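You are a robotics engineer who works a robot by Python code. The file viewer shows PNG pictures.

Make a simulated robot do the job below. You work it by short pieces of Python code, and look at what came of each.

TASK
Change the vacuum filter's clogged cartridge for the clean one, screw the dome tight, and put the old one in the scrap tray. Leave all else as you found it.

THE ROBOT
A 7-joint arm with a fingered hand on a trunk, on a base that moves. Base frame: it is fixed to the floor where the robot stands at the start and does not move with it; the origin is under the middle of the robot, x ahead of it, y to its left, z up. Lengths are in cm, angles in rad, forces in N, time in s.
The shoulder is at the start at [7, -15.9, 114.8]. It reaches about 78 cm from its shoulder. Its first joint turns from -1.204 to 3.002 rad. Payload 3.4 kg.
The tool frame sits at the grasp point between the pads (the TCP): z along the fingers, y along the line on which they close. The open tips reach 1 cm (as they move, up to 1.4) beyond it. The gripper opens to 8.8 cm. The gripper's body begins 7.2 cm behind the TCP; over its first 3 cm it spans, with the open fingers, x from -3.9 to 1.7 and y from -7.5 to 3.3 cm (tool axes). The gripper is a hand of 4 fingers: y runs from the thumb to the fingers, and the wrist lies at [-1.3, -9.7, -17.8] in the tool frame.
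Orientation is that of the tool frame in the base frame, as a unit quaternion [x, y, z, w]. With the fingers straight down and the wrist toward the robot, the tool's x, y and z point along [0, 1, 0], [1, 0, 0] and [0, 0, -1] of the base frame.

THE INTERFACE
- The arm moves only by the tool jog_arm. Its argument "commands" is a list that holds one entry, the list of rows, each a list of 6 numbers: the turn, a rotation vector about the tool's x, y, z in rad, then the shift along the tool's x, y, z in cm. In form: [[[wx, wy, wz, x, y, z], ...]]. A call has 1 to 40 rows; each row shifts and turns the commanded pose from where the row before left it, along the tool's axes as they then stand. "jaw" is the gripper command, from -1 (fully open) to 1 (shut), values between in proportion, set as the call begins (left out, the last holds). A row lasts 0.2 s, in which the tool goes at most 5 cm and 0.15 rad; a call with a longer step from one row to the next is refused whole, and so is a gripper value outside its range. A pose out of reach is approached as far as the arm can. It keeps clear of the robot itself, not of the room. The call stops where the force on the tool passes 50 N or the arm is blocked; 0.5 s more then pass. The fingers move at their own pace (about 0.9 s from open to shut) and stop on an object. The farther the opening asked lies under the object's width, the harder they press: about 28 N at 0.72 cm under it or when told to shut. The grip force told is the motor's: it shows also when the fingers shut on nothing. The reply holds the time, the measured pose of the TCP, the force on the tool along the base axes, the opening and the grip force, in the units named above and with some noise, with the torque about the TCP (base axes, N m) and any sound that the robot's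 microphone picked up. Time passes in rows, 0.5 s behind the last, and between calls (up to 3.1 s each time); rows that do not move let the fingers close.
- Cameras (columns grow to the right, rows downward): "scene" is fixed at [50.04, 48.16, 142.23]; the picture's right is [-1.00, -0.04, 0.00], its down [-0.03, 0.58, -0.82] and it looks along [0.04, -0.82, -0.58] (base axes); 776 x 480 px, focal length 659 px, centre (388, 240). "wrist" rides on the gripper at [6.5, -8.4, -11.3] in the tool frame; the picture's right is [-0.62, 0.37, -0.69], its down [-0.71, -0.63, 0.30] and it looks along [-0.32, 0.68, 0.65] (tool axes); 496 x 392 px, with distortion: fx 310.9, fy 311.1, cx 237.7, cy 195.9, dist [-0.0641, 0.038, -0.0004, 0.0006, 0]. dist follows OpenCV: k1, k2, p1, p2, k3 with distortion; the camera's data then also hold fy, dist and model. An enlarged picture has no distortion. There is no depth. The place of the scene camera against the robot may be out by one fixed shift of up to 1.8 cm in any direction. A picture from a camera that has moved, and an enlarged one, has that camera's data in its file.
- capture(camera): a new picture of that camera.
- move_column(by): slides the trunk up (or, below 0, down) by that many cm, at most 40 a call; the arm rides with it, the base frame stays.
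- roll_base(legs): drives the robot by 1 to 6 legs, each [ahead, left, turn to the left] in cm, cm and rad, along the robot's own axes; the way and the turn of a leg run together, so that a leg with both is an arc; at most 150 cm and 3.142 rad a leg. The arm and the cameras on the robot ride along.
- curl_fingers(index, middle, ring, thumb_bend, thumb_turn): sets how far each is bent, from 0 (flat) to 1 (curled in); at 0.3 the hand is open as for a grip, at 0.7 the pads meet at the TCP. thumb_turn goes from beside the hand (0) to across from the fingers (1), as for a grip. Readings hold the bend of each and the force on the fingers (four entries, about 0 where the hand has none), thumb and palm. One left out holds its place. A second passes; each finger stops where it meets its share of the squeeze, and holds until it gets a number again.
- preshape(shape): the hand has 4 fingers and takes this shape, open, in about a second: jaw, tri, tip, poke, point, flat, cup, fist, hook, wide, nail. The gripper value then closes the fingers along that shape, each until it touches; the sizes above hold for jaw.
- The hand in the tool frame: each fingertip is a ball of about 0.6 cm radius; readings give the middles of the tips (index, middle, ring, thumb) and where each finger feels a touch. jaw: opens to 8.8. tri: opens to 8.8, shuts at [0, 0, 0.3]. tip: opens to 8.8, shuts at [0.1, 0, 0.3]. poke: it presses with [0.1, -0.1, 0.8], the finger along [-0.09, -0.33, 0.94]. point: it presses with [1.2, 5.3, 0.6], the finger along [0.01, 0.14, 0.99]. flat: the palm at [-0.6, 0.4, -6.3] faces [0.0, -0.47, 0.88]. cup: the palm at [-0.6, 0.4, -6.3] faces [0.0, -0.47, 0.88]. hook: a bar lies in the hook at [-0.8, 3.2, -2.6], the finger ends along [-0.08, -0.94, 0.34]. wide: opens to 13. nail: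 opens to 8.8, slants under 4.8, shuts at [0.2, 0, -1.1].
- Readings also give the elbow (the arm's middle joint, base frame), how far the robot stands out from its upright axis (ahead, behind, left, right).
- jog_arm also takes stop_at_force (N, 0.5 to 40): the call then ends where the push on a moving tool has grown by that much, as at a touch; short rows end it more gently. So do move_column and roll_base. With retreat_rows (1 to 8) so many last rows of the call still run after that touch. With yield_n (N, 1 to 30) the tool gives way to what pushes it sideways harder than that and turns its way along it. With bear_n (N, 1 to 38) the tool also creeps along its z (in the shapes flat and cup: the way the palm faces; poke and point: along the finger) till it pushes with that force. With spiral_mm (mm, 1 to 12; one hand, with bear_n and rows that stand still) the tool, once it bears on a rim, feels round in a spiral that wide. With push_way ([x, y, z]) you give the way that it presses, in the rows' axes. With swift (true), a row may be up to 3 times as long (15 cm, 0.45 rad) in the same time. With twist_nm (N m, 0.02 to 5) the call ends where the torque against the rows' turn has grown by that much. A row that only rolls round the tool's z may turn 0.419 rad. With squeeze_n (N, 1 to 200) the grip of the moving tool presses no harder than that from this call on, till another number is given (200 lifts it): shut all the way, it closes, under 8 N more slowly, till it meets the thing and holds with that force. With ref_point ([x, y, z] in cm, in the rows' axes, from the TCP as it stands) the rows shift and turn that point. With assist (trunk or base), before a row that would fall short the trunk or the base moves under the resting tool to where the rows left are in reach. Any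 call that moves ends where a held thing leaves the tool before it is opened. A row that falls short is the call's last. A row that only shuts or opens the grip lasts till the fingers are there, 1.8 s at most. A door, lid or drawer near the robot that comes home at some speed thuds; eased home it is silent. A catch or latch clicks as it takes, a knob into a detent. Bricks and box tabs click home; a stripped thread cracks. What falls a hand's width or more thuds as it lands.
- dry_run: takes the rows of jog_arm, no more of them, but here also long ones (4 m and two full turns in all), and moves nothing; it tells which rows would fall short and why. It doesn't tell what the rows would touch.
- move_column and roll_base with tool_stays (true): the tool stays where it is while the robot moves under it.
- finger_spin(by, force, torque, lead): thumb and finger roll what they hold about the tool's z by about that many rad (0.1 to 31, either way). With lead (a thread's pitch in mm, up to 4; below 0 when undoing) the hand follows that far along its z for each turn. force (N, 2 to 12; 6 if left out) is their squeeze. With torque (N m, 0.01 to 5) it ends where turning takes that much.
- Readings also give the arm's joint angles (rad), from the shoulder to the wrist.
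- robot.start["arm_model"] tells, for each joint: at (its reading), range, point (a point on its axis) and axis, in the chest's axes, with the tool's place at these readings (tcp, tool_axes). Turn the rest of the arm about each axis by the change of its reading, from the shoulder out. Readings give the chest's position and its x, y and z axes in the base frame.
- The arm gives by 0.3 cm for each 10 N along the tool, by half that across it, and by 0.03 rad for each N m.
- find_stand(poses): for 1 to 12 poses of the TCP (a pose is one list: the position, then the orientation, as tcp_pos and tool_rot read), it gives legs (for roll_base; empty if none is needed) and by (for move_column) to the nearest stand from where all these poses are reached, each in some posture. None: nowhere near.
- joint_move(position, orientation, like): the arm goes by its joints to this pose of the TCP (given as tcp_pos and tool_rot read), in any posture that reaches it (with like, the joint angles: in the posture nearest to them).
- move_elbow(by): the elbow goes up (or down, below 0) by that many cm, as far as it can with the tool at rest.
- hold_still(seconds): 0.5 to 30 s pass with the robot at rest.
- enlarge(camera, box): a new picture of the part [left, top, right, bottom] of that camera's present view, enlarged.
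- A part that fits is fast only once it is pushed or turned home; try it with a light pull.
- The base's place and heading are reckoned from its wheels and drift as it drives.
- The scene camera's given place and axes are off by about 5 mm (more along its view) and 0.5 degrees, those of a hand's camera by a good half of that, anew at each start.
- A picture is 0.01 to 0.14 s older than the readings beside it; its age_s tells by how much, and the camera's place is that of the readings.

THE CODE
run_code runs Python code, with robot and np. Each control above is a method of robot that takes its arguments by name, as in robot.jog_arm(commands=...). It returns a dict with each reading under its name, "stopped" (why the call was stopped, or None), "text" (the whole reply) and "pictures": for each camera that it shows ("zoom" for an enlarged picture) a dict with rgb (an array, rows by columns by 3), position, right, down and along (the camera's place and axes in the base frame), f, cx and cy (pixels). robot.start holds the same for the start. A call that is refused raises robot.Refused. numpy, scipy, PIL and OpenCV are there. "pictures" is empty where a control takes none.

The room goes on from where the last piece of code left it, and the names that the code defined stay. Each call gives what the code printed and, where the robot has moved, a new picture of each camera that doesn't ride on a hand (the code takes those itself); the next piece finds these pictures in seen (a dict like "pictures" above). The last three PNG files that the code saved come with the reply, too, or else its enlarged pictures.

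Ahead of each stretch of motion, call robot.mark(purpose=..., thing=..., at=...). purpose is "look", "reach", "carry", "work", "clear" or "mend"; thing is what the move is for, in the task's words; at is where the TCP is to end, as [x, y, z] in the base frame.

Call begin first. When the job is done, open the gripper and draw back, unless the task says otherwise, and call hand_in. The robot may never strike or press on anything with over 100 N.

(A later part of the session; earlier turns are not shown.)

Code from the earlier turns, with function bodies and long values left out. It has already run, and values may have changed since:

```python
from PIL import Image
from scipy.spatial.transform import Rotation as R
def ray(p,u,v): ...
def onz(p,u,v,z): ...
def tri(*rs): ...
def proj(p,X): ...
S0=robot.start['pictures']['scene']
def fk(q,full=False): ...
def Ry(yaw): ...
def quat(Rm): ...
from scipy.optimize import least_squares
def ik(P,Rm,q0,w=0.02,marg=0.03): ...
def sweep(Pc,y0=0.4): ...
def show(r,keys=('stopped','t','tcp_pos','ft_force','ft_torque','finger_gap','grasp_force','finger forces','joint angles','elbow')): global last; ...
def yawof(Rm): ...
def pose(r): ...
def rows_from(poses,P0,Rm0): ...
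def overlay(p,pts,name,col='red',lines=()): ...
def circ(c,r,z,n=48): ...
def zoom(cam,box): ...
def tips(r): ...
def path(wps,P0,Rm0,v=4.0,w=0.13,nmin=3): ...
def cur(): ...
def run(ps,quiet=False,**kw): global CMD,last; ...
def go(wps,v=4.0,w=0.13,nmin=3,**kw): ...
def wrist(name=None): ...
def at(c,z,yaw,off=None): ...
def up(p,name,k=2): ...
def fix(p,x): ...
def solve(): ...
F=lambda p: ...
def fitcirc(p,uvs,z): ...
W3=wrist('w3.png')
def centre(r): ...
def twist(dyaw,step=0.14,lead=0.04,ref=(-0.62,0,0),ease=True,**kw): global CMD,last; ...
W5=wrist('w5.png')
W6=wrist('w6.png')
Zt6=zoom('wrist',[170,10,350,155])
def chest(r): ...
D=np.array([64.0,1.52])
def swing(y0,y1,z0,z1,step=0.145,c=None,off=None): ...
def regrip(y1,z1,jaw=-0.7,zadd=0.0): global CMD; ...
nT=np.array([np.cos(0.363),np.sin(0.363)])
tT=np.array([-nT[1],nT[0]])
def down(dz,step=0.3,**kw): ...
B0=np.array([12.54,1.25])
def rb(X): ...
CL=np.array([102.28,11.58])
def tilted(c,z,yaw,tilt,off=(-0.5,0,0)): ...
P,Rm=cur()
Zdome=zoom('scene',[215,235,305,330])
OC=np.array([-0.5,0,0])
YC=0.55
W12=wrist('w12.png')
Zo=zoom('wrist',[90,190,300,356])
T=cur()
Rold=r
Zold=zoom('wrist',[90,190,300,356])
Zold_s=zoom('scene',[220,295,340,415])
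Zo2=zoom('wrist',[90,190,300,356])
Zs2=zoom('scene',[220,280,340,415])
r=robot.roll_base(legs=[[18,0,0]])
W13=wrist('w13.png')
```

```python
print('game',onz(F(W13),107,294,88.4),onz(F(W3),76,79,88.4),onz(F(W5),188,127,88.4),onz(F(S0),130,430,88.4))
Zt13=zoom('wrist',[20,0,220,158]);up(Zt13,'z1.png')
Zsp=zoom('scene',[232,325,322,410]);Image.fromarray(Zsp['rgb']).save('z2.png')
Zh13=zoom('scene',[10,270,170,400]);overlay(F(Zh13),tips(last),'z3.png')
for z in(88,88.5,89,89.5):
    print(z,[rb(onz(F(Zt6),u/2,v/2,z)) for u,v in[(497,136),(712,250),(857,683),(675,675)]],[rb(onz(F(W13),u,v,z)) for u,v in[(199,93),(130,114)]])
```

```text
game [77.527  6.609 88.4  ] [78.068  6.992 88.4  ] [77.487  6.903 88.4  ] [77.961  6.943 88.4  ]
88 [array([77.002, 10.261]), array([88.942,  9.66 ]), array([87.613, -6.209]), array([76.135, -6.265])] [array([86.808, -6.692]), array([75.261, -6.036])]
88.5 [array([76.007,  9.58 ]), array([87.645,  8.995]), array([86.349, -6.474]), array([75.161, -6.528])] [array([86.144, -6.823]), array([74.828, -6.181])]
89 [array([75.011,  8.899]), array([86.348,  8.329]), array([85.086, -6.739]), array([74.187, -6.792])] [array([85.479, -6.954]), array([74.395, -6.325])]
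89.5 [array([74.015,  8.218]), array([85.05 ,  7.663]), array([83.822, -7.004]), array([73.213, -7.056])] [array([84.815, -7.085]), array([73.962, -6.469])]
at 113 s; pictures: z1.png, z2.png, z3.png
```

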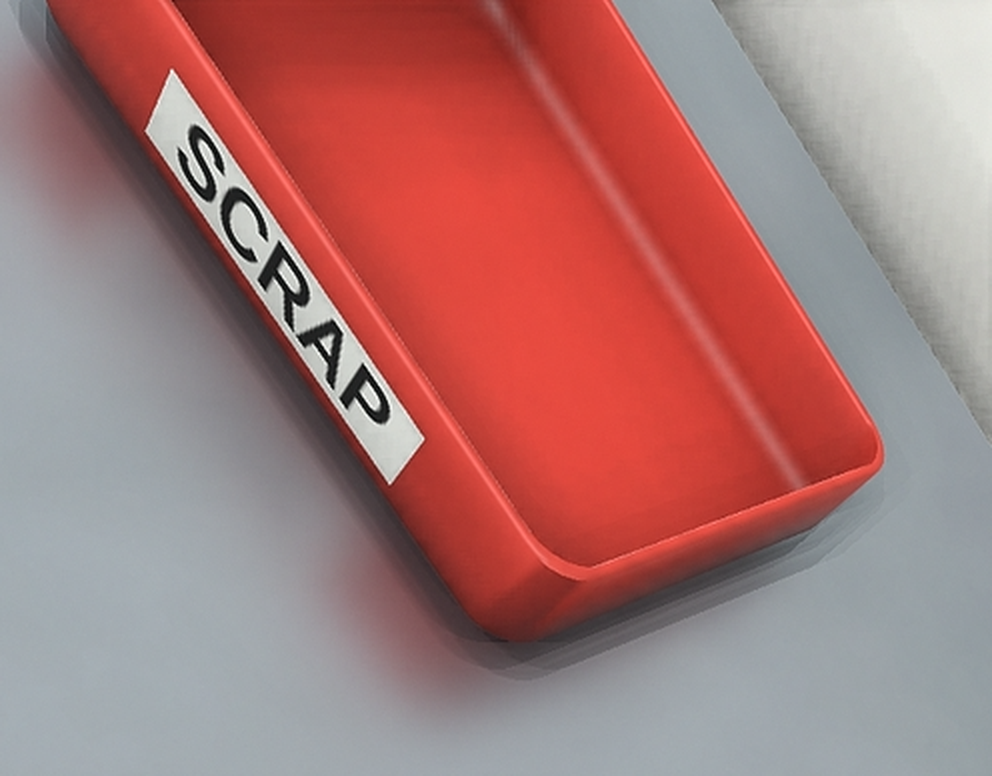

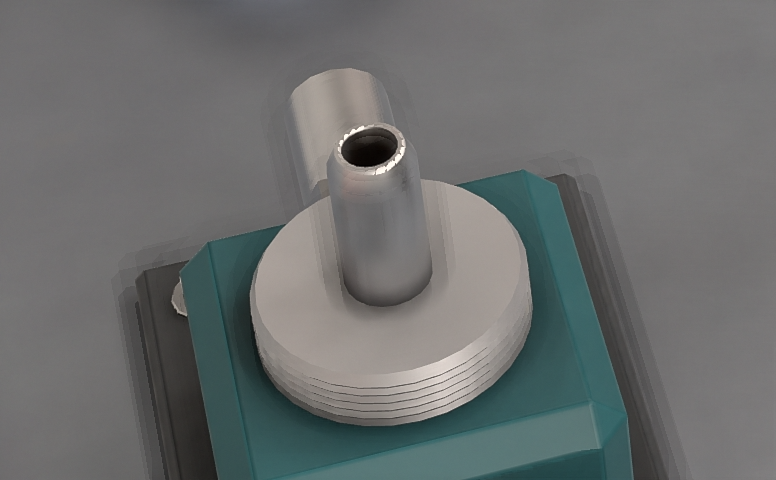

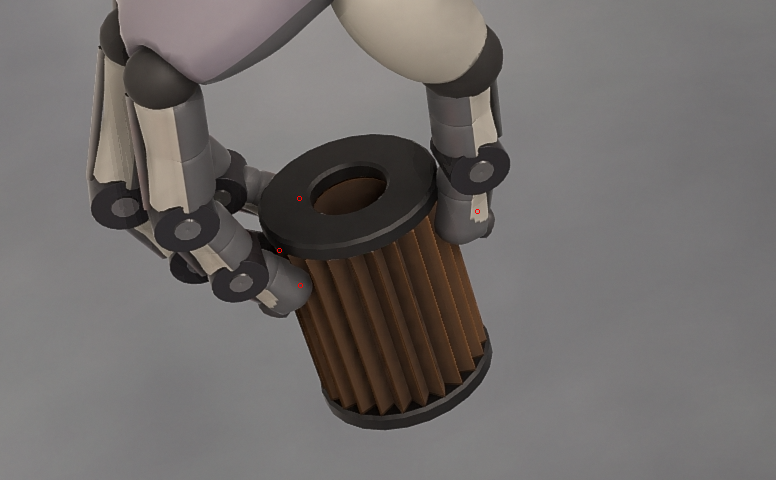

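```python
TR=B0+79.9*nT+0.5*tT;print(TR)
CMD=None
P,Rm=cur()
mid=0.35*P[:2]+0.65*TR
ps=path([(np.array([*mid,99.5]),Ry(0.55)),at(TR,96,0.55,OC),at(TR,91.6,0.55,OC)],*cur(),v=3.0)
print(len(ps),robot.dry_run(commands=[rows_from(ps,*cur())])['text'])
robot.mark(purpose='carry',thing='the clogged cartridge',at=at(TR,90.4,0.55,OC)[0].tolist())
r=run(ps)
W14=wrist('w14.png')
if r['stopped'] is None and np.linalg.norm(r['ft_force'])<3:
    r=down(2.0,step=0.25,stop_at_force=2.5)
W15=wrist('w15.png')
```

```text
[87.056 30.088]
13 every row is in reach
fingertips at the last pose, as now bent (base frame): [[88.0, 32.0, 91.3], [89.0, 30.9, 91.3], [89.1, 29.4, 91.6], [84.8, 29.4, 91.3]]
{'stopped': None, 't': 118.0, 'tcp_pos': [86.88, 30.61, 91.5], 'ft_force': [-0.2, 0.9, -0.3], 'ft_torque': [-0.01, -0.01, 0.01], 'finger_gap': 2.76, 'grasp_force': 11.0, 'finger forces': [6.0, 3.4, 1.6, 0.1, 10.8, 0.1], 'joint angles': [2.049, -0.187, 0.236, 1.14, -0.541, -0.288, 0.511], 'elbow': [59.88, 8.31, 125.03]} yaw 0.551 z [ 0.006  0.003 -1.   ]
  err [ 0.086  0.095 -0.1  ] [ 0.003 -0.006  0.001]
{'stopped': "stopped in row 7: the force on the tool changed by as much as was asked; the commanded pose now lies on the row's line, as far along as the tool got", 't': 119.9, 'tcp_pos': [86.86, 30.76, 90.47], 'ft_force': [-0.7, 0.3, 0.6], 'ft_torque': [0.0, -0.02, 0.01], 'finger_gap': 2.77, 'grasp_force': 13.9, 'finger forces': [7.2, 4.9, 2.0, 0.0, 12.5, 0.0], 'joint angles': [2.026, -0.194, 0.222, 1.131, -0.541, -0.271, 0.515], 'elbow': [60.47, 8.5, 124.49]} yaw 0.551 z [ 0.006  0.003 -1.   ]
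  err [0.066 0.245 0.87 ] [ 0.003 -0.006  0.001]
at 120 s; pictures: scene, w14.png, w15.png
```

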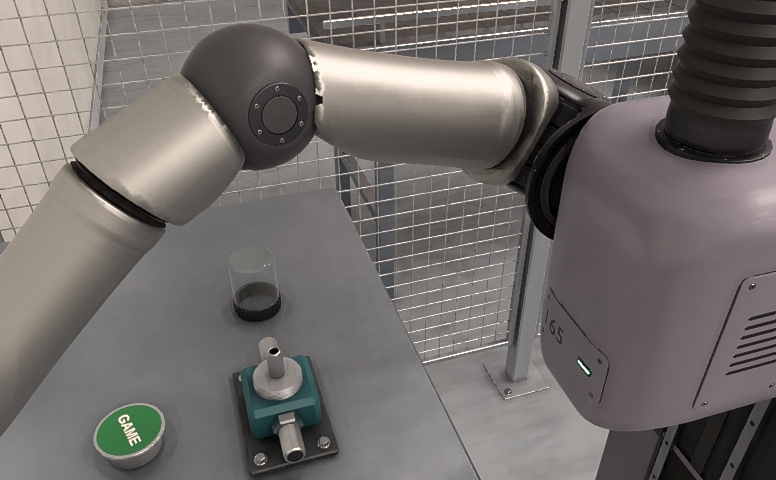

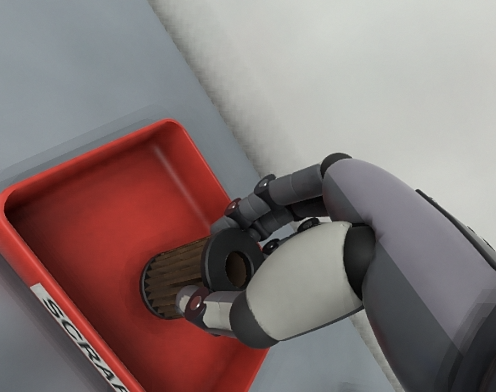

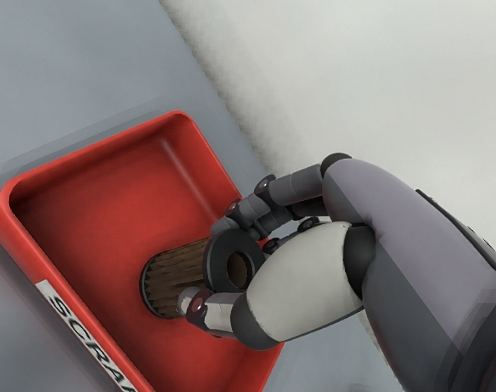

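```python
CMD=None
P,Rm=cur()
YN=0.2
for tl in(0.0,0.06,0.1,0.15):
    ps=[(P+[0,0,5],Rm),tilted(CL,95,YN,tl),tilted(CL,90.1,YN,tl)]
    print(tl,robot.dry_run(commands=[rows_from(ps,*cur())])['text'].split('fingertips')[0][:300])
cp,cR=chest(last);q=np.array(last['joint angles'])
for tl in(0.0,0.06,0.1,0.15):
    Pp,Rp=tilted(CL,90.1,YN,tl);print(tl,ik(cR.T@(Pp-cp),cR.T@Rp,q))
robot.mark(purpose='clear',thing='the clogged cartridge',at=[P[0],P[1],95.0])
r=run([(P,Rm)]*3+path([(P+[0,0,4.2],Rm)],P,Rm,v=2.5,nmin=3),jaw=-0.5)
W16=wrist('w16.png')
```

```text
0.0 every row is in reach

0.06 every row is in reach

0.1 every row is in reach

0.15 every row is in reach

0.0 (array([ 1.678,  0.165,  0.285,  0.47 , -0.465, -0.591,  0.231]), np.float64(0.00015619225405506972))
0.06 (array([ 1.761,  0.174,  0.223,  0.655, -0.513, -0.435,  0.331]), np.float64(6.490769409201163e-05))
0.1 (array([ 1.798,  0.166,  0.174,  0.741, -0.537, -0.345,  0.396]), np.float64(4.2535610156918444e-05))
0.15 (array([ 1.834,  0.142,  0.098,  0.828, -0.553, -0.237,  0.479]), np.float64(2.2082929538071135e-05))
{'stopped': None, 't': 122.8, 'tcp_pos': [86.81, 30.71, 94.63], 'ft_force': [0.1, -0.1, -0.7], 'ft_torque': [0.01, 0.03, -0.02], 'finger_gap': 6.65, 'grasp_force': 0.1, 'finger forces': [0.1, 0.0, 0.0, 0.0, 0.1, 0.0], 'joint angles': [2.119, -0.166, 0.269, 1.162, -0.525, -0.339, 0.482], 'elbow': [59.88, 7.54, 126.7]} yaw 0.551 z [ 0.006  0.003 -1.   ]
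  err [-0.05 -0.05 -0.04] [0. 0. 0.]
at 123 s; pictures: scene, w16.png
```

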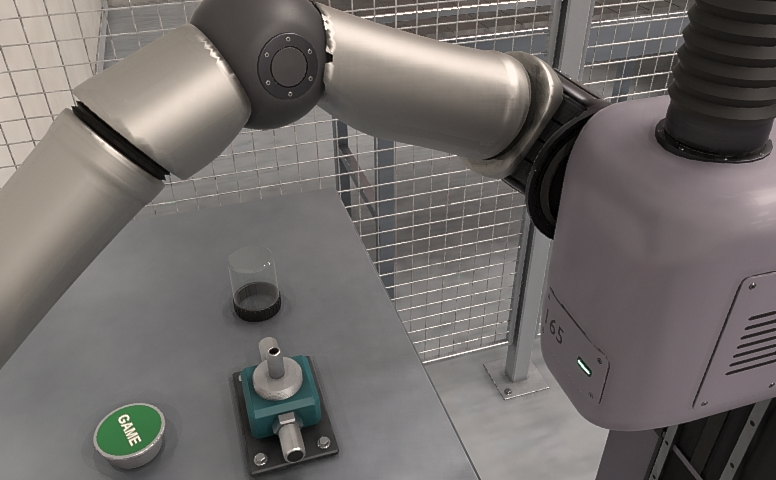

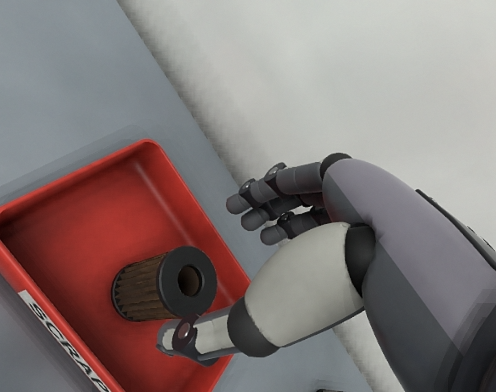

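```python
robot.mark(purpose='reach',thing='the clean cartridge',at=at(CL,90.1,YN,OC)[0].tolist())
r=go([at(CL,94.6,YN,OC)],v=3.5)
W17=wrist('w17.png')
Zn=zoom('wrist',[90,210,260,344]);overlay(F(Zn),[],'z2.png',lines=[circ(CL,2.0,91.3),circ(CL,2.0,85.1)]);up(Zn,'z1.png')
```

```text
{'stopped': None, 't': 125.4, 'tcp_pos': [102.43, 11.91, 94.58], 'ft_force': [0.2, -0.1, 0.4], 'ft_torque': [0.05, 0.0, 0.01], 'finger_gap': 6.65, 'grasp_force': 0.1, 'finger forces': [0.0, 0.1, 0.1, 0.1, 0.0, 0.0], 'joint angles': [1.782, 0.162, 0.262, 0.508, -0.44, -0.663, 0.225], 'elbow': [65.73, -0.15, 117.97]} yaw 0.197 z [-0.008 -0.001 -1.   ]
  err [ 0.249 -0.16  -0.02 ] [-0.001  0.008 -0.003]
at 125 s; pictures: scene, w17.png, z2.png, z1.png
```

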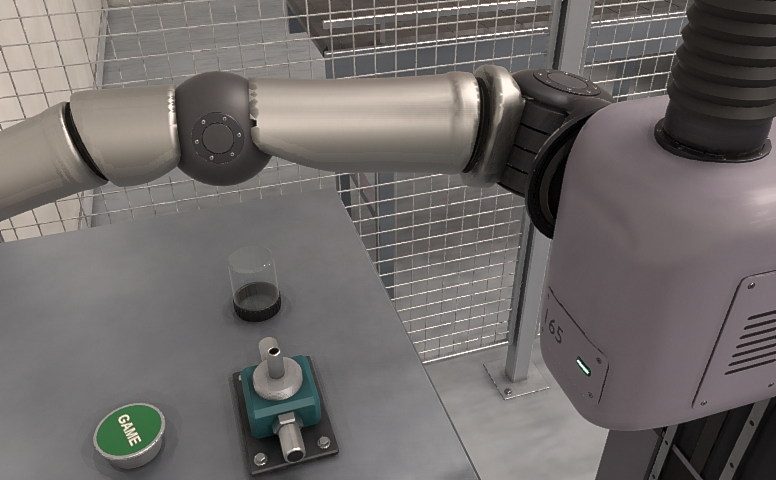

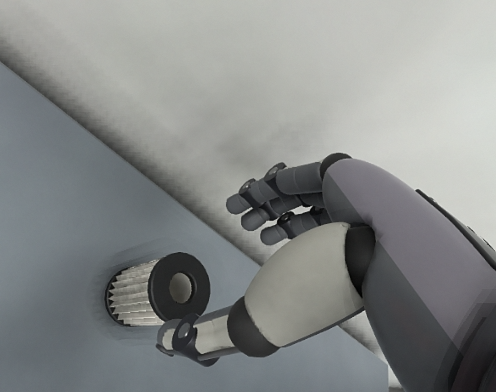

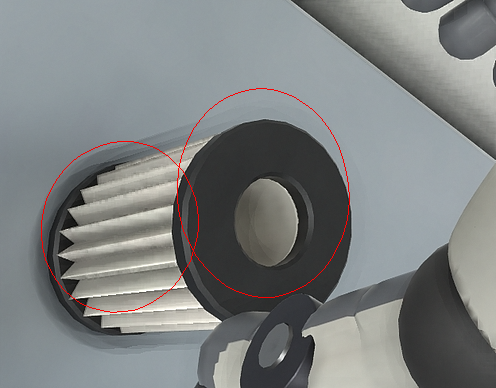

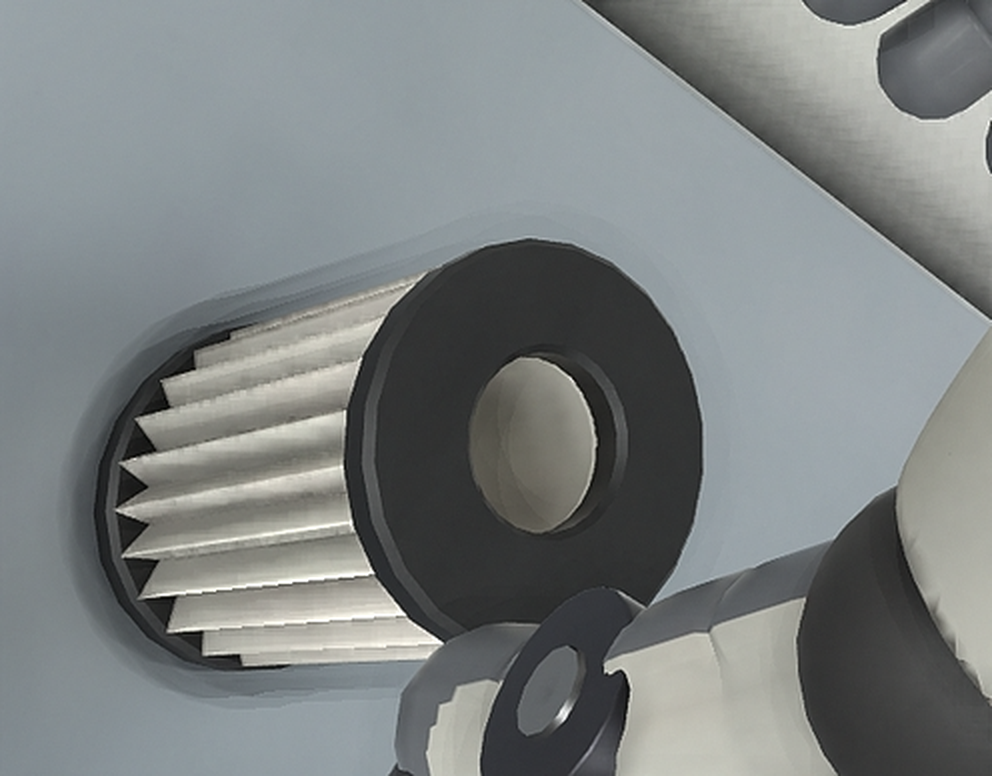

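```python
R17=last
def intool(r,X):P,Rm=pose(r);return Rm.T@(np.array(X)-P)
Xo=onz(F(Zold),351,180,97.5);print('old top',Xo,intool(Rold,Xo))
Xn=onz(F(Zn),548/2,440/2,91.3);print('new top',Xn,intool(R17,Xn))
print(fitcirc(F(Zn),np.array([(360,440),(385,320),(450,255),(535,238),(630,275),(703,440),(675,560),(440,630),(385,550)])/2,91.25))
print(fitcirc(F(Zn),np.array([(95,510),(110,440),(160,365),(110,590),(160,645),(230,670)])/2,85.15))
print('edge',rb(onz(F(Zn),290,0,85.1)),rb(onz(F(Zn),496,161,85.1)),rb(Xn))
up(Zold,'z1.png')
```

```text
old top [63.971  1.272 97.5  ] [-0.716 -0.191 -1.194]
new top [101.953  11.078  91.3  ] [-0.725 -0.603  3.285]
(array([101.955,  11.119]), np.float64(1.993), np.float64(0.028))
(array([102.02 ,  11.094]), np.float64(1.976), np.float64(0.015))
edge [ 95.766 -23.589] [ 95.813 -33.466] [ 87.076 -22.561]
at 125 s; pictures: z1.png
```

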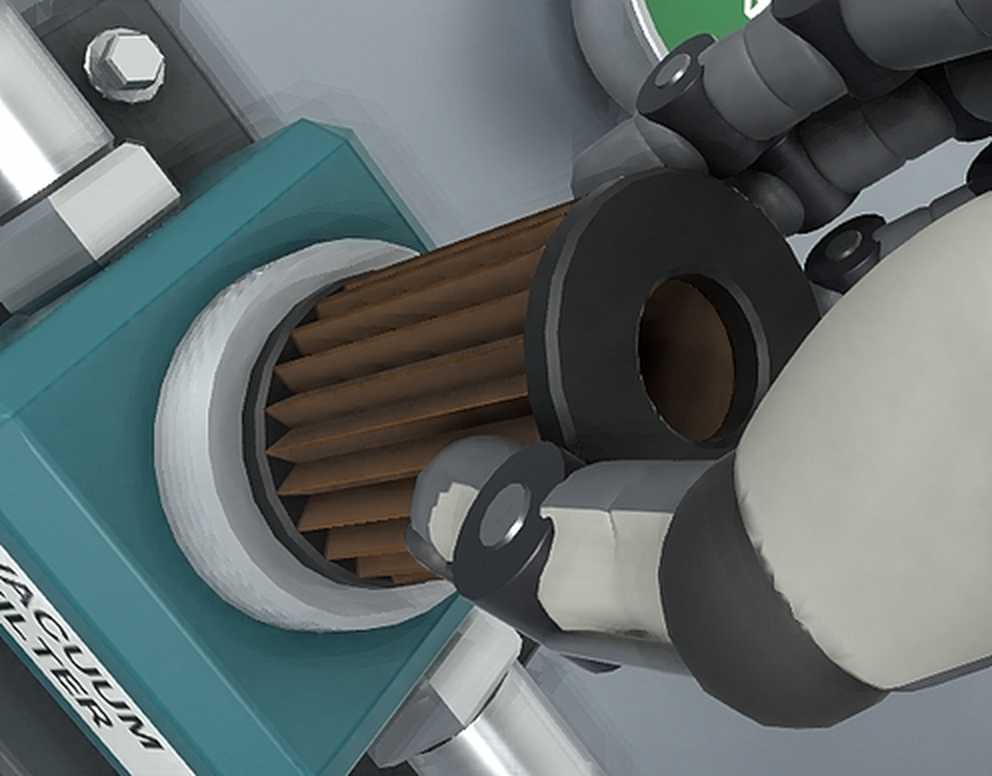

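```python
CL=np.array([101.97,11.10]);ON=np.array([-0.65,-0.15,0])
CMD=None
T=at(CL,90.05,YN,ON)
r=go([at(CL,92.5,YN,ON),T],v=2.0)
Zn2=zoom('wrist',[90,190,300,356])
Xn=onz(F(Zn2),351,180,91.3);print(intool(last,Xn))
Image.fromarray(np.hstack([Zold['rgb'],Zn2['rgb']])).save('z1.png')
```

```text
{'stopped': None, 't': 126.7, 'tcp_pos': [101.76, 11.86, 89.98], 'ft_force': [0.3, -0.6, 0.5], 'ft_torque': [0.0, 0.0, 0.0], 'finger_gap': 6.65, 'grasp_force': 0.0, 'finger forces': [0.0, 0.1, 0.0, 0.0, 0.0, 0.1], 'joint angles': [1.745, 0.164, 0.225, 0.595, -0.45, -0.532, 0.272], 'elbow': [65.4, -0.1, 117.03]} yaw 0.198 z [ 0.001  0.002 -1.   ]
  err [-0.228  0.093 -0.07 ] [ 0.002 -0.001 -0.002]
[-0.631 -0.373 -1.321]
at 127 s; pictures: scene, z1.png
```

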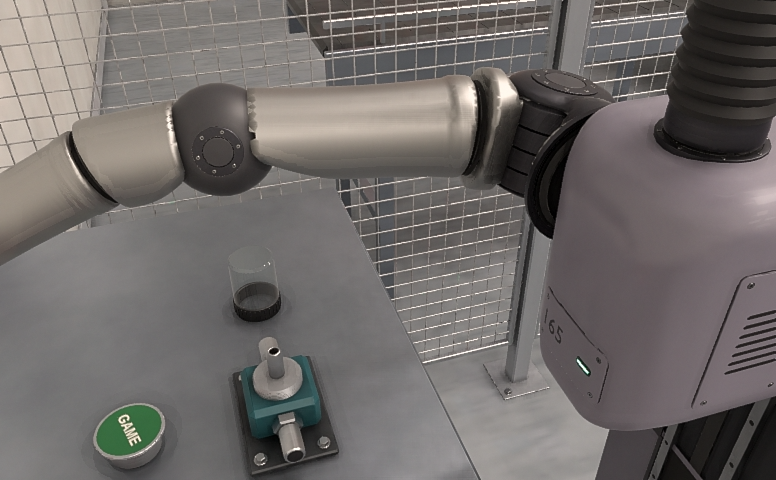

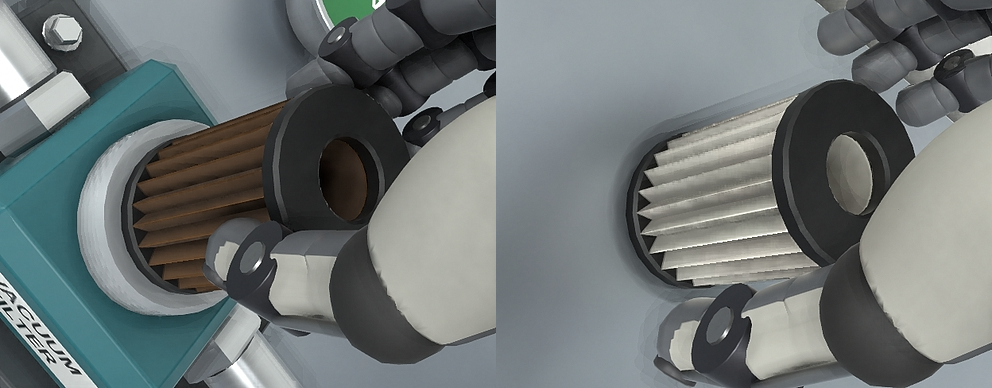

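```python
T=cur()
r=run([T]*5,jaw=1,squeeze_n=16);print(centre(r),r['fingertips'])
Zn3=zoom('wrist',[90,190,300,356])
Image.fromarray(np.hstack([Zold['rgb'],Zn3['rgb']])).save('z1.png')
ps=path([(T[0]+[-0.3,0,3],T[1]),at(D+14.5*nT,101.0,0.55,ON)],*cur(),v=3.0)
print(len(ps),robot.dry_run(commands=[rows_from(ps,*cur())])['text'])
```

```text
{'stopped': None, 't': 129.1, 'tcp_pos': [101.75, 11.87, 89.98], 'ft_force': [-0.6, 0.5, -0.3], 'ft_torque': [-0.06, -0.01, 0.02], 'finger_gap': 2.84, 'grasp_force': 11.2, 'finger forces': [5.2, 2.4, 3.1, 0.0, 9.7, 0.0], 'joint angles': [1.745, 0.162, 0.225, 0.595, -0.45, -0.531, 0.272], 'elbow': [65.67, -0.06, 116.99]} yaw 0.198 z [ 0.001  0.002 -1.   ]
  err [-0.238  0.103 -0.07 ] [ 0.002 -0.001 -0.002]
(array([-0.931, -0.387,  2.398]), array([101.553,  10.881,  89.978])) [[0.46, 1.55, 0.31], [-0.91, 2.03, 0.37], [-2.32, 1.43, 0.08], [0.13, -2.54, 0.22]]
12 every row is in reach
fingertips at the last pose, as now bent (base frame): [[78.1, 8.5, 100.6], [79.2, 7.6, 100.6], [79.5, 6.1, 100.8], [74.9, 6.1, 100.7]]
at 129 s; pictures: scene, z1.png
```

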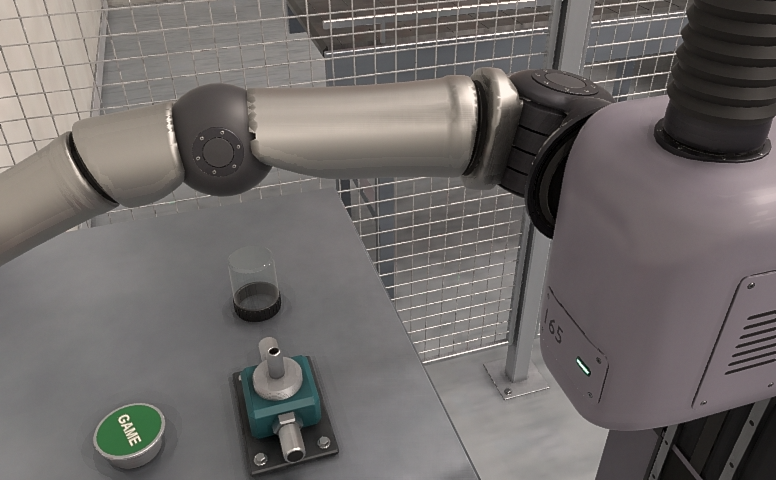

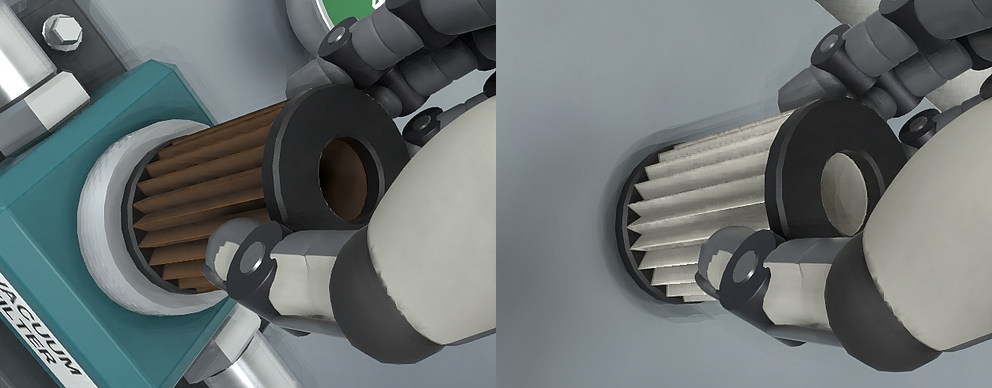

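```python
ON2=np.array([-0.85,-0.35,0])
robot.mark(purpose='carry',thing='the clean cartridge',at=at(D,96.3,0.55,ON2)[0].tolist())
ps=path([(T[0]+[-0.3,0,3],T[1]),at(D+14.5*nT,100.8,0.55,ON2)],*cur(),v=3.0)
r=run(ps)
assert r['stopped'] is None and r['finger_gap']>2.3
r=robot.roll_base(legs=[[-14.5,0,0]]);CMD=None;show(r);print(r['robot x, y, heading'])
R18=r
Zw18=zoom('wrist',[60,190,290,372]);up(Zw18,'z1.png')
Zs18=zoom('scene',[215,265,335,410]);Image.fromarray(Zs18['rgb']).save('z2.png')
```

```text
{'stopped': None, 't': 132.1, 'tcp_pos': [77.02, 7.39, 100.95], 'ft_force': [0.7, -0.1, -0.6], 'ft_torque': [0.0, 0.0, 0.01], 'finger_gap': 2.67, 'grasp_force': 11.5, 'finger forces': [5.1, 3.2, 3.3, 0.0, 10.2, 0.1], 'joint angles': [2.82, 0.246, -0.012, 2.161, -0.63, -0.031, 0.264], 'elbow': [51.47, -8.82, 139.58]} yaw 0.551 z [ 0.005  0.002 -1.   ]
  err [-0.389 -0.186  0.15 ] [ 0.002 -0.005  0.001]
{'stopped': None, 't': 133.9, 'tcp_pos': [63.7, 2.62, 100.85], 'ft_force': [-0.6, 0.4, 0.0], 'ft_torque': [-0.02, 0.03, -0.02], 'finger_gap': 2.71, 'grasp_force': 11.1, 'finger forces': [5.0, 3.1, 3.2, 0.0, 10.3, 0.0], 'joint angles': [2.82, 0.248, -0.012, 2.161, -0.63, -0.033, 0.264], 'elbow': [38.21, -13.68, 139.6]} yaw 0.553 z [ 0.005  0.002 -1.   ]
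[13.06, 1.4, 0.359]
at 134 s; pictures: scene, z1.png, z2.png
```

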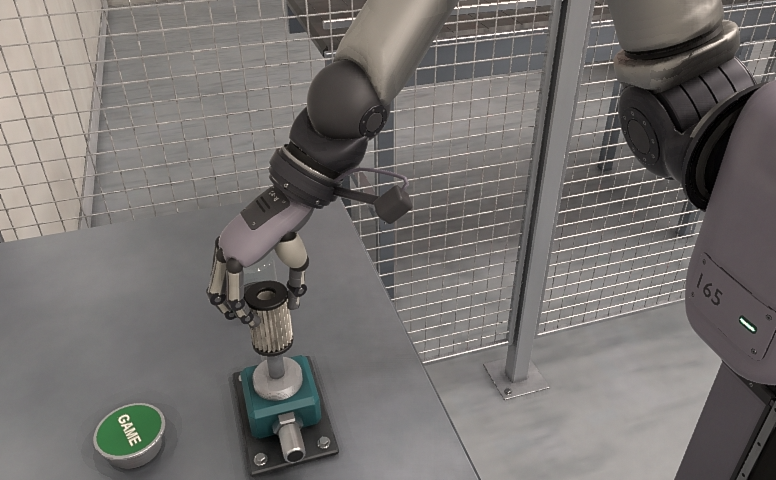

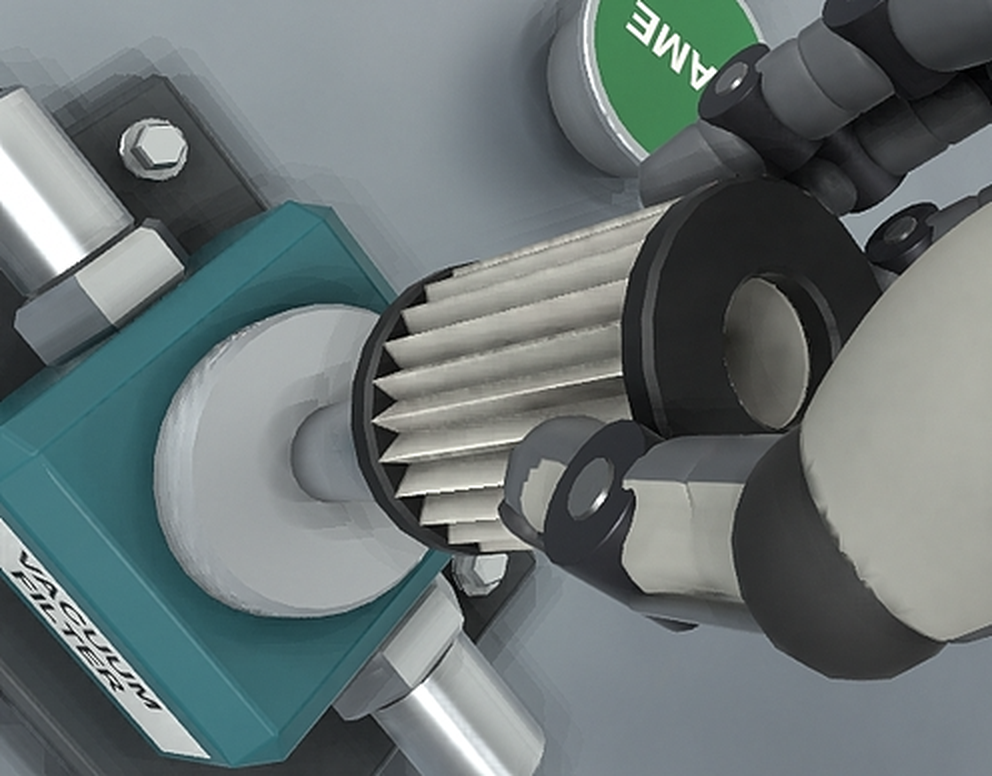

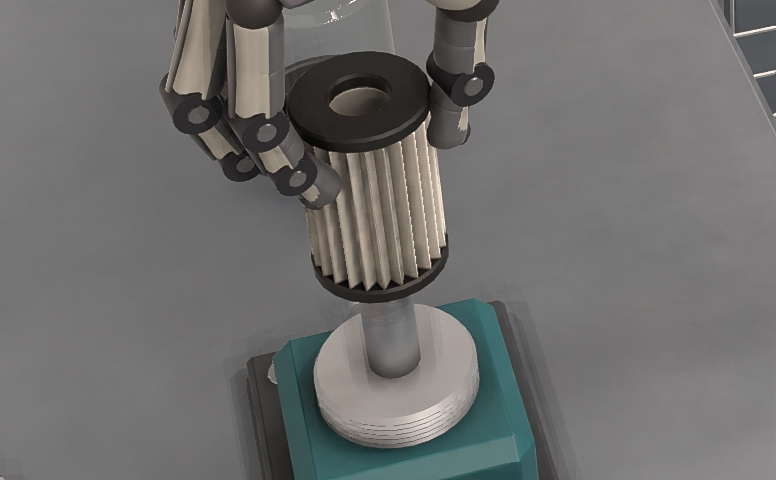

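```python
def fitr(p,uvs,z,r):
    X=np.array([onz(p,u,v,z) for u,v in uvs])[:,:2]
    c0=fitcirc(p,uvs,z)[0]
    s=least_squares(lambda c:np.linalg.norm(X-c,axis=1)-r,c0);return s.x,round(float(np.std(s.fun)),3)
Za18=zoom('wrist',[90,245,200,345]);up(Za18,'z1.png')
Zb18=zoom('scene',[242,330,312,404]);Image.fromarray(Zb18['rgb']).save('z2.png')
print('spigot, scene')
for z in(91,91.2,91.4):print(z,fitcirc(F(Zsp),[(254,290),(275,232),(330,196),(440,181),(500,208),(526,260),(505,320),(440,362),(370,373),(290,352)],z),fitcirc(F(Zsp),[(344,280),(355,298),(385,306),(415,297),(432,270)],z))
for z in(93.5,94,94.3,94.6):print(z,onz(F(Zsp),370,147,z))
print('hole top',tri(ray(F(Zw18),782/2,352/2),ray(F(Zs18),360,95)))
```

```text
spigot, scene
91 (array([64.069,  1.224]), np.float64(2.424), np.float64(0.042)) (array([64.109,  1.231]), np.float64(0.792), np.float64(0.007))
91.2 (array([64.012,  1.408]), np.float64(2.415), np.float64(0.042)) (array([64.051,  1.415]), np.float64(0.789), np.float64(0.007))
91.4 (array([63.955,  1.593]), np.float64(2.405), np.float64(0.041)) (array([63.994,  1.6  ]), np.float64(0.786), np.float64(0.007))
93.5 [64.303  0.538 93.5  ]
94 [64.15  1.03 94.  ]
94.3 [64.058  1.326 94.3  ]
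94.6 [63.966  1.621 94.6  ]
hole top (array([ 63.902,   1.477, 101.953]), [np.float64(0.08087777695387813), np.float64(0.08087777695388752)])
at 134 s; pictures: z1.png, z2.png
```

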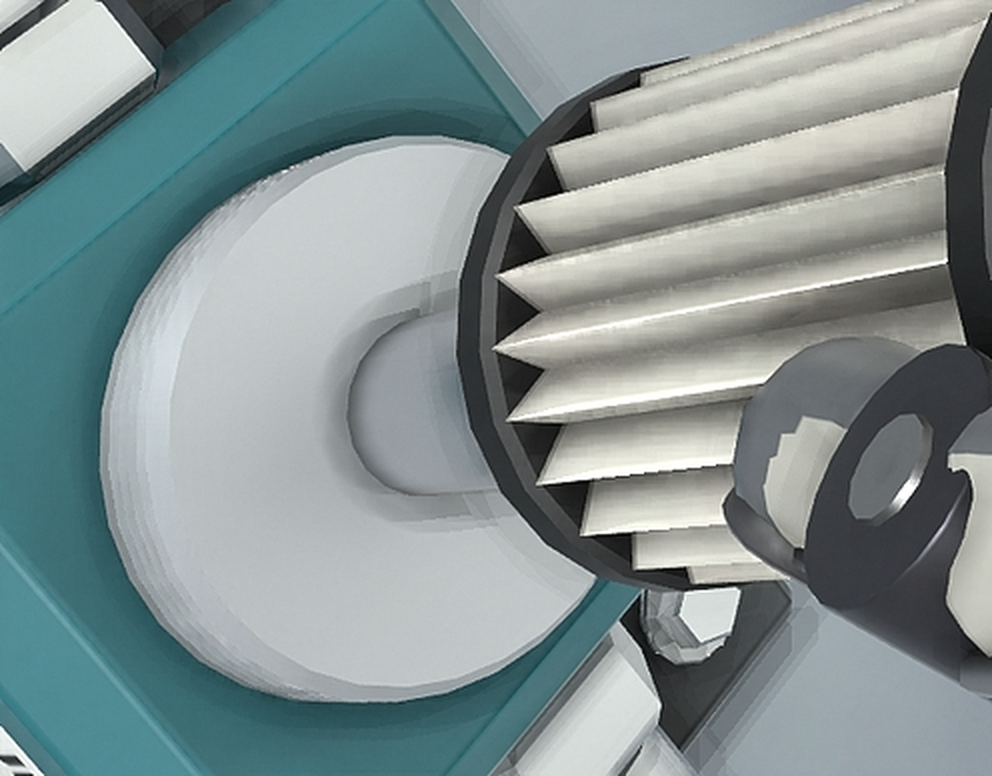

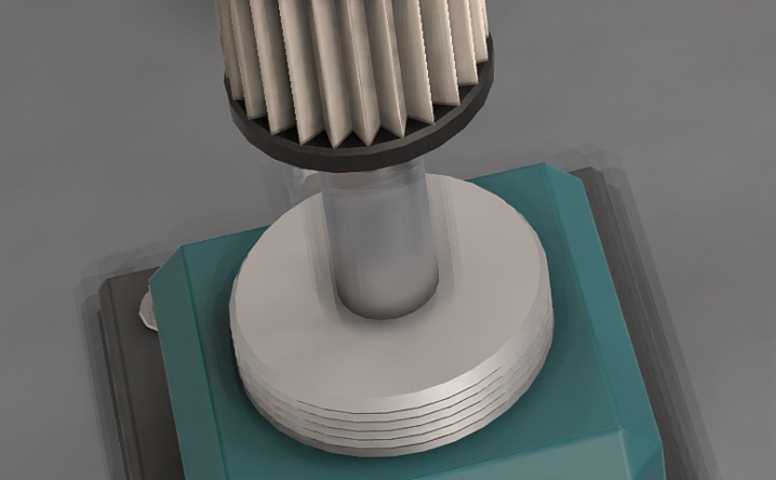

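```python
cbW=np.array([(612,76),(560,106),(510,158),(475,220),(458,290),(458,360),(467,420),(490,480),(530,527),(580,565),(630,585)])/2
spW=np.array([(410,320),(375,343),(353,380),(348,420),(360,462),(385,487),(415,495)])/2
nkW=np.array([(500,152),(430,142),(350,152),(270,205),(205,285),(172,380),(170,450),(195,555),(250,632),(330,682),(430,692),(520,655),(590,583)])/2
cbS=[(232,118),(250,143),(280,162),(320,171),(360,172),(400,165),(440,147),(470,120),(492,85)]
for z in(91.1,91.3,91.5):
    print(z,'W spigot',fitcirc(F(Za18),spW,z),'neck',fitcirc(F(Za18),nkW,z))
for z in(95.6,95.8,96.0,96.2,96.4):
    print(z,'W',fitcirc(F(Za18),cbW,z),fitr(F(Za18),cbW,z,2.0),'S',fitcirc(F(Zb18),cbS,z),fitr(F(Zb18),cbS,z,2.0))
print('top W',onz(F(Zw18),782/2,352/2,102.1),'S',onz(F(Zs18),360,95,102.1))
```

```text
91.1 W spigot (array([64.182,  1.267]), np.float64(0.792), np.float64(0.006)) neck (array([64.205,  1.272]), np.float64(2.415), np.float64(0.023))
91.3 W spigot (array([64.081,  1.289]), np.float64(0.785), np.float64(0.006)) neck (array([64.104,  1.294]), np.float64(2.392), np.float64(0.023))
91.5 W spigot (array([63.981,  1.311]), np.float64(0.778), np.float64(0.006)) neck (array([64.003,  1.316]), np.float64(2.369), np.float64(0.022))
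95.6 W (array([64.186,  1.535]), np.float64(2.024), np.float64(0.012)) (array([64.158,  1.543]), 0.014) S (array([63.992,  1.373]), np.float64(2.005), np.float64(0.013)) (array([63.991,  1.379]), 0.013)
95.8 W (array([64.058,  1.559]), np.float64(1.999), np.float64(0.012)) (array([64.059,  1.559]), 0.012) S (array([63.929,  1.575]), np.float64(1.996), np.float64(0.013)) (array([63.93 ,  1.571]), 0.013)
96.0 W (array([63.93 ,  1.584]), np.float64(1.975), np.float64(0.012)) (array([63.959,  1.575]), 0.014) S (array([63.867,  1.778]), np.float64(1.988), np.float64(0.013)) (array([63.87 ,  1.762]), 0.014)
96.2 W (array([63.802,  1.609]), np.float64(1.951), np.float64(0.012)) (array([63.86,  1.59]), 0.019) S (array([63.804,  1.98 ]), np.float64(1.979), np.float64(0.013)) (array([63.809,  1.954]), 0.015)
96.4 W (array([63.674,  1.633]), np.float64(1.927), np.float64(0.011)) (array([63.761,  1.606]), 0.025) S (array([63.741,  2.183]), np.float64(1.97), np.float64(0.013)) (array([63.749,  2.146]), 0.016)
top W [ 63.858   1.463 102.1  ] S [ 63.781   1.748 102.1  ]
at 134 s; pictures: none, as the robot has not moved
```

```python
CMD=None
P,Rm=cur()
bot=np.array([63.95,1.58,95.97])
dR=R.from_rotvec([-0.007,0.012,0]).as_matrix()
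newbot=bot+[0.155,-0.29,-1.1]
T=(newbot+dR@(P-bot),dR@Rm)
r=go([T],nmin=3)
Za19=zoom('wrist',[90,245,200,345]);Zb19=zoom('scene',[242,330,312,404])
zb=95.97+r['tcp_pos'][2]-P[2]
overlay(F(Za19),[],'z1.png',lines=[circ((64.12,1.29),0.79,91.25),circ((64.12,1.29),2.4,91.25),circ((64.12,1.29),2.0,zb)])
im=Image.open('z1.png');im.resize((992,776),Image.LANCZOS).save('z1.png')
overlay(F(Zb19),[],'z2.png',lines=[circ((64.03,1.45),0.79,91.25),circ((64.03,1.45),2.0,zb)])
```

```text
{'stopped': None, 't': 134.8, 'tcp_pos': [64.0, 2.32, 99.74], 'ft_force': [1.1, 0.4, -0.2], 'ft_torque': [0.01, 0.0, 0.02], 'finger_gap': 2.71, 'grasp_force': 11.3, 'finger forces': [5.3, 3.1, 3.4, 0.0, 10.2, 0.0], 'joint angles': [2.786, 0.244, -0.019, 2.15, -0.632, -0.017, 0.258], 'elbow': [38.95, -13.1, 139.4]} yaw 0.553 z [-0.002 -0.008 -1.   ]
  err [ 0.086 -0.044 -0.005] [-0.003 -0.004  0.   ]
at 135 s; pictures: scene, z1.png, z2.png
```

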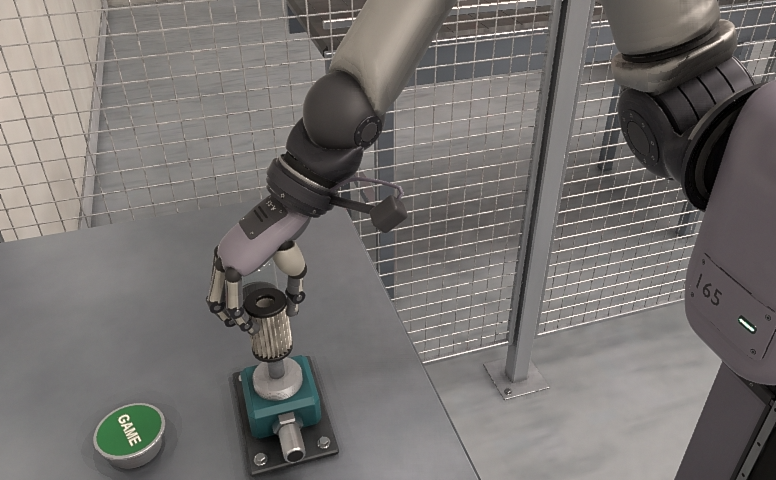

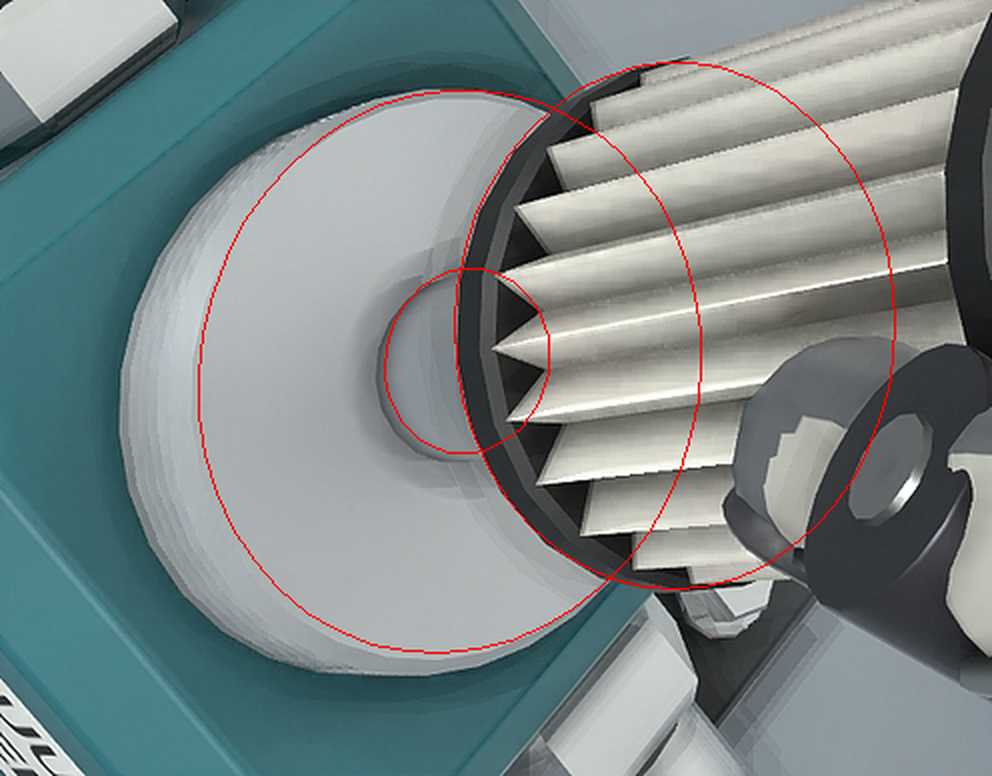

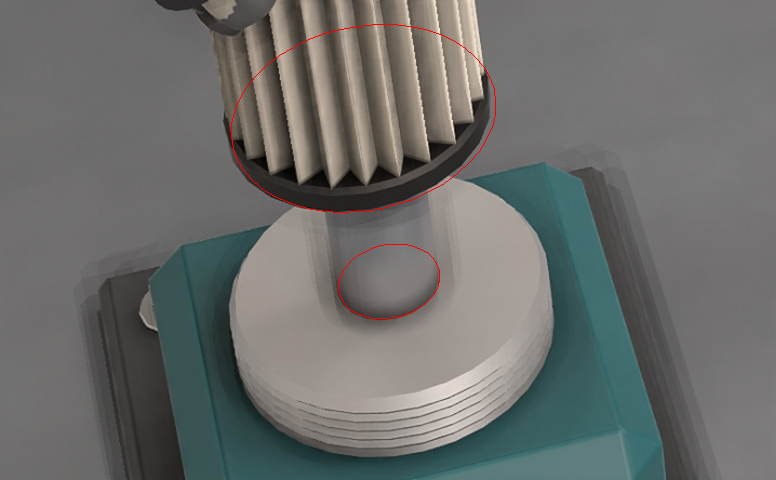

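```python
P,Rm=cur()
CMD=(P,Rm)
ps=[(P+[-0.06,-0.02,-0.2*(i+1)],Rm) for i in range(4)]+[(P+[-0.06,-0.02,-0.8-0.35*(i+1)],Rm) for i in range(9)]
r=run(ps,stop_at_force=5);print(r['text'])
Zw20=zoom('wrist',[90,190,300,356]);Zs20=zoom('scene',[220,295,340,415])
Image.fromarray(np.hstack([Zold['rgb'],Zw20['rgb']])).save('z1.png')
Image.fromarray(np.hstack([Zold_s['rgb'][:,150:600],Zs20['rgb'][:,150:600]])).save('z2.png')
```

```text
{'stopped': "stopped in row 13: the force on the tool changed by as much as was asked; the commanded pose now lies on the row's line, as far along as the tool got", 't': 138.3, 'tcp_pos': [63.87, 2.22, 96.06], 'ft_force': [-0.3, 0.3, 1.1], 'ft_torque': [0.02, 0.01, -0.01], 'finger_gap': 2.54, 'grasp_force': 16.5, 'finger forces': [8.1, 4.7, 5.3, 0.1, 15.0, 0.0], 'joint angles': [2.676, 0.185, -0.052, 2.157, -0.611, 0.124, 0.258], 'elbow': [40.75, -10.79, 137.93]} yaw 0.553 z [-0.002 -0.008 -1.   ]
  err [ 0.016 -0.124  0.265] [-0.003 -0.004  0.   ]
t: 138.3
tcp_pos: [63.87, 2.22, 96.06]
tool_rot: [0.487, 0.873, -0.004, 0.001]
ft_force: [-0.3, 0.3, 1.1]
ft_torque: [0.02, 0.01, -0.01]
finger_gap: 2.54
grasp_force: 16.5
shape: jaw
bend: [0.63, 0.59, 0.64, 0.55, 1.0]
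finger forces: [8.1, 4.7, 5.3, 0.1, 15.0, 0.0]
fingertips: [[0.53, 1.35, 0.39], [-0.85, 1.9, 0.23], [-2.44, 1.31, 0.08], [0.01, -2.56, 0.18]]
touch: [[0.34, 1.09, 0.31], [-0.81, 1.51, 0.34], [-2.08, 1.15, 0.03], [-0.11, -2.19, 0.18]]
joint angles: [2.676, 0.185, -0.052, 2.157, -0.611, 0.124, 0.258]
elbow: [40.75, -10.79, 137.93]
joints allow a turn about the tool's z of: [0.524, -3.491]
trunk travel left (down, up): [-77.1, 6.9]
robot x, y, heading: [13.05, 1.39, 0.359]
stands out: [53.3, 25.4, 26.2, 26.6]
chest position: [13.09, 1.27, 114.88]
chest axes: [[0.9363, 0.3512, -0.0003], [-0.3512, 0.9363, 0.001], [0.0007, -0.0008, 1.0]]
stops so far: 1
stopped in row 13: the force on the tool changed by as much as was asked; the commanded pose now lies on the row's line, as far along as the tool got
at 138 s; pictures: scene, z1.png, z2.png
```

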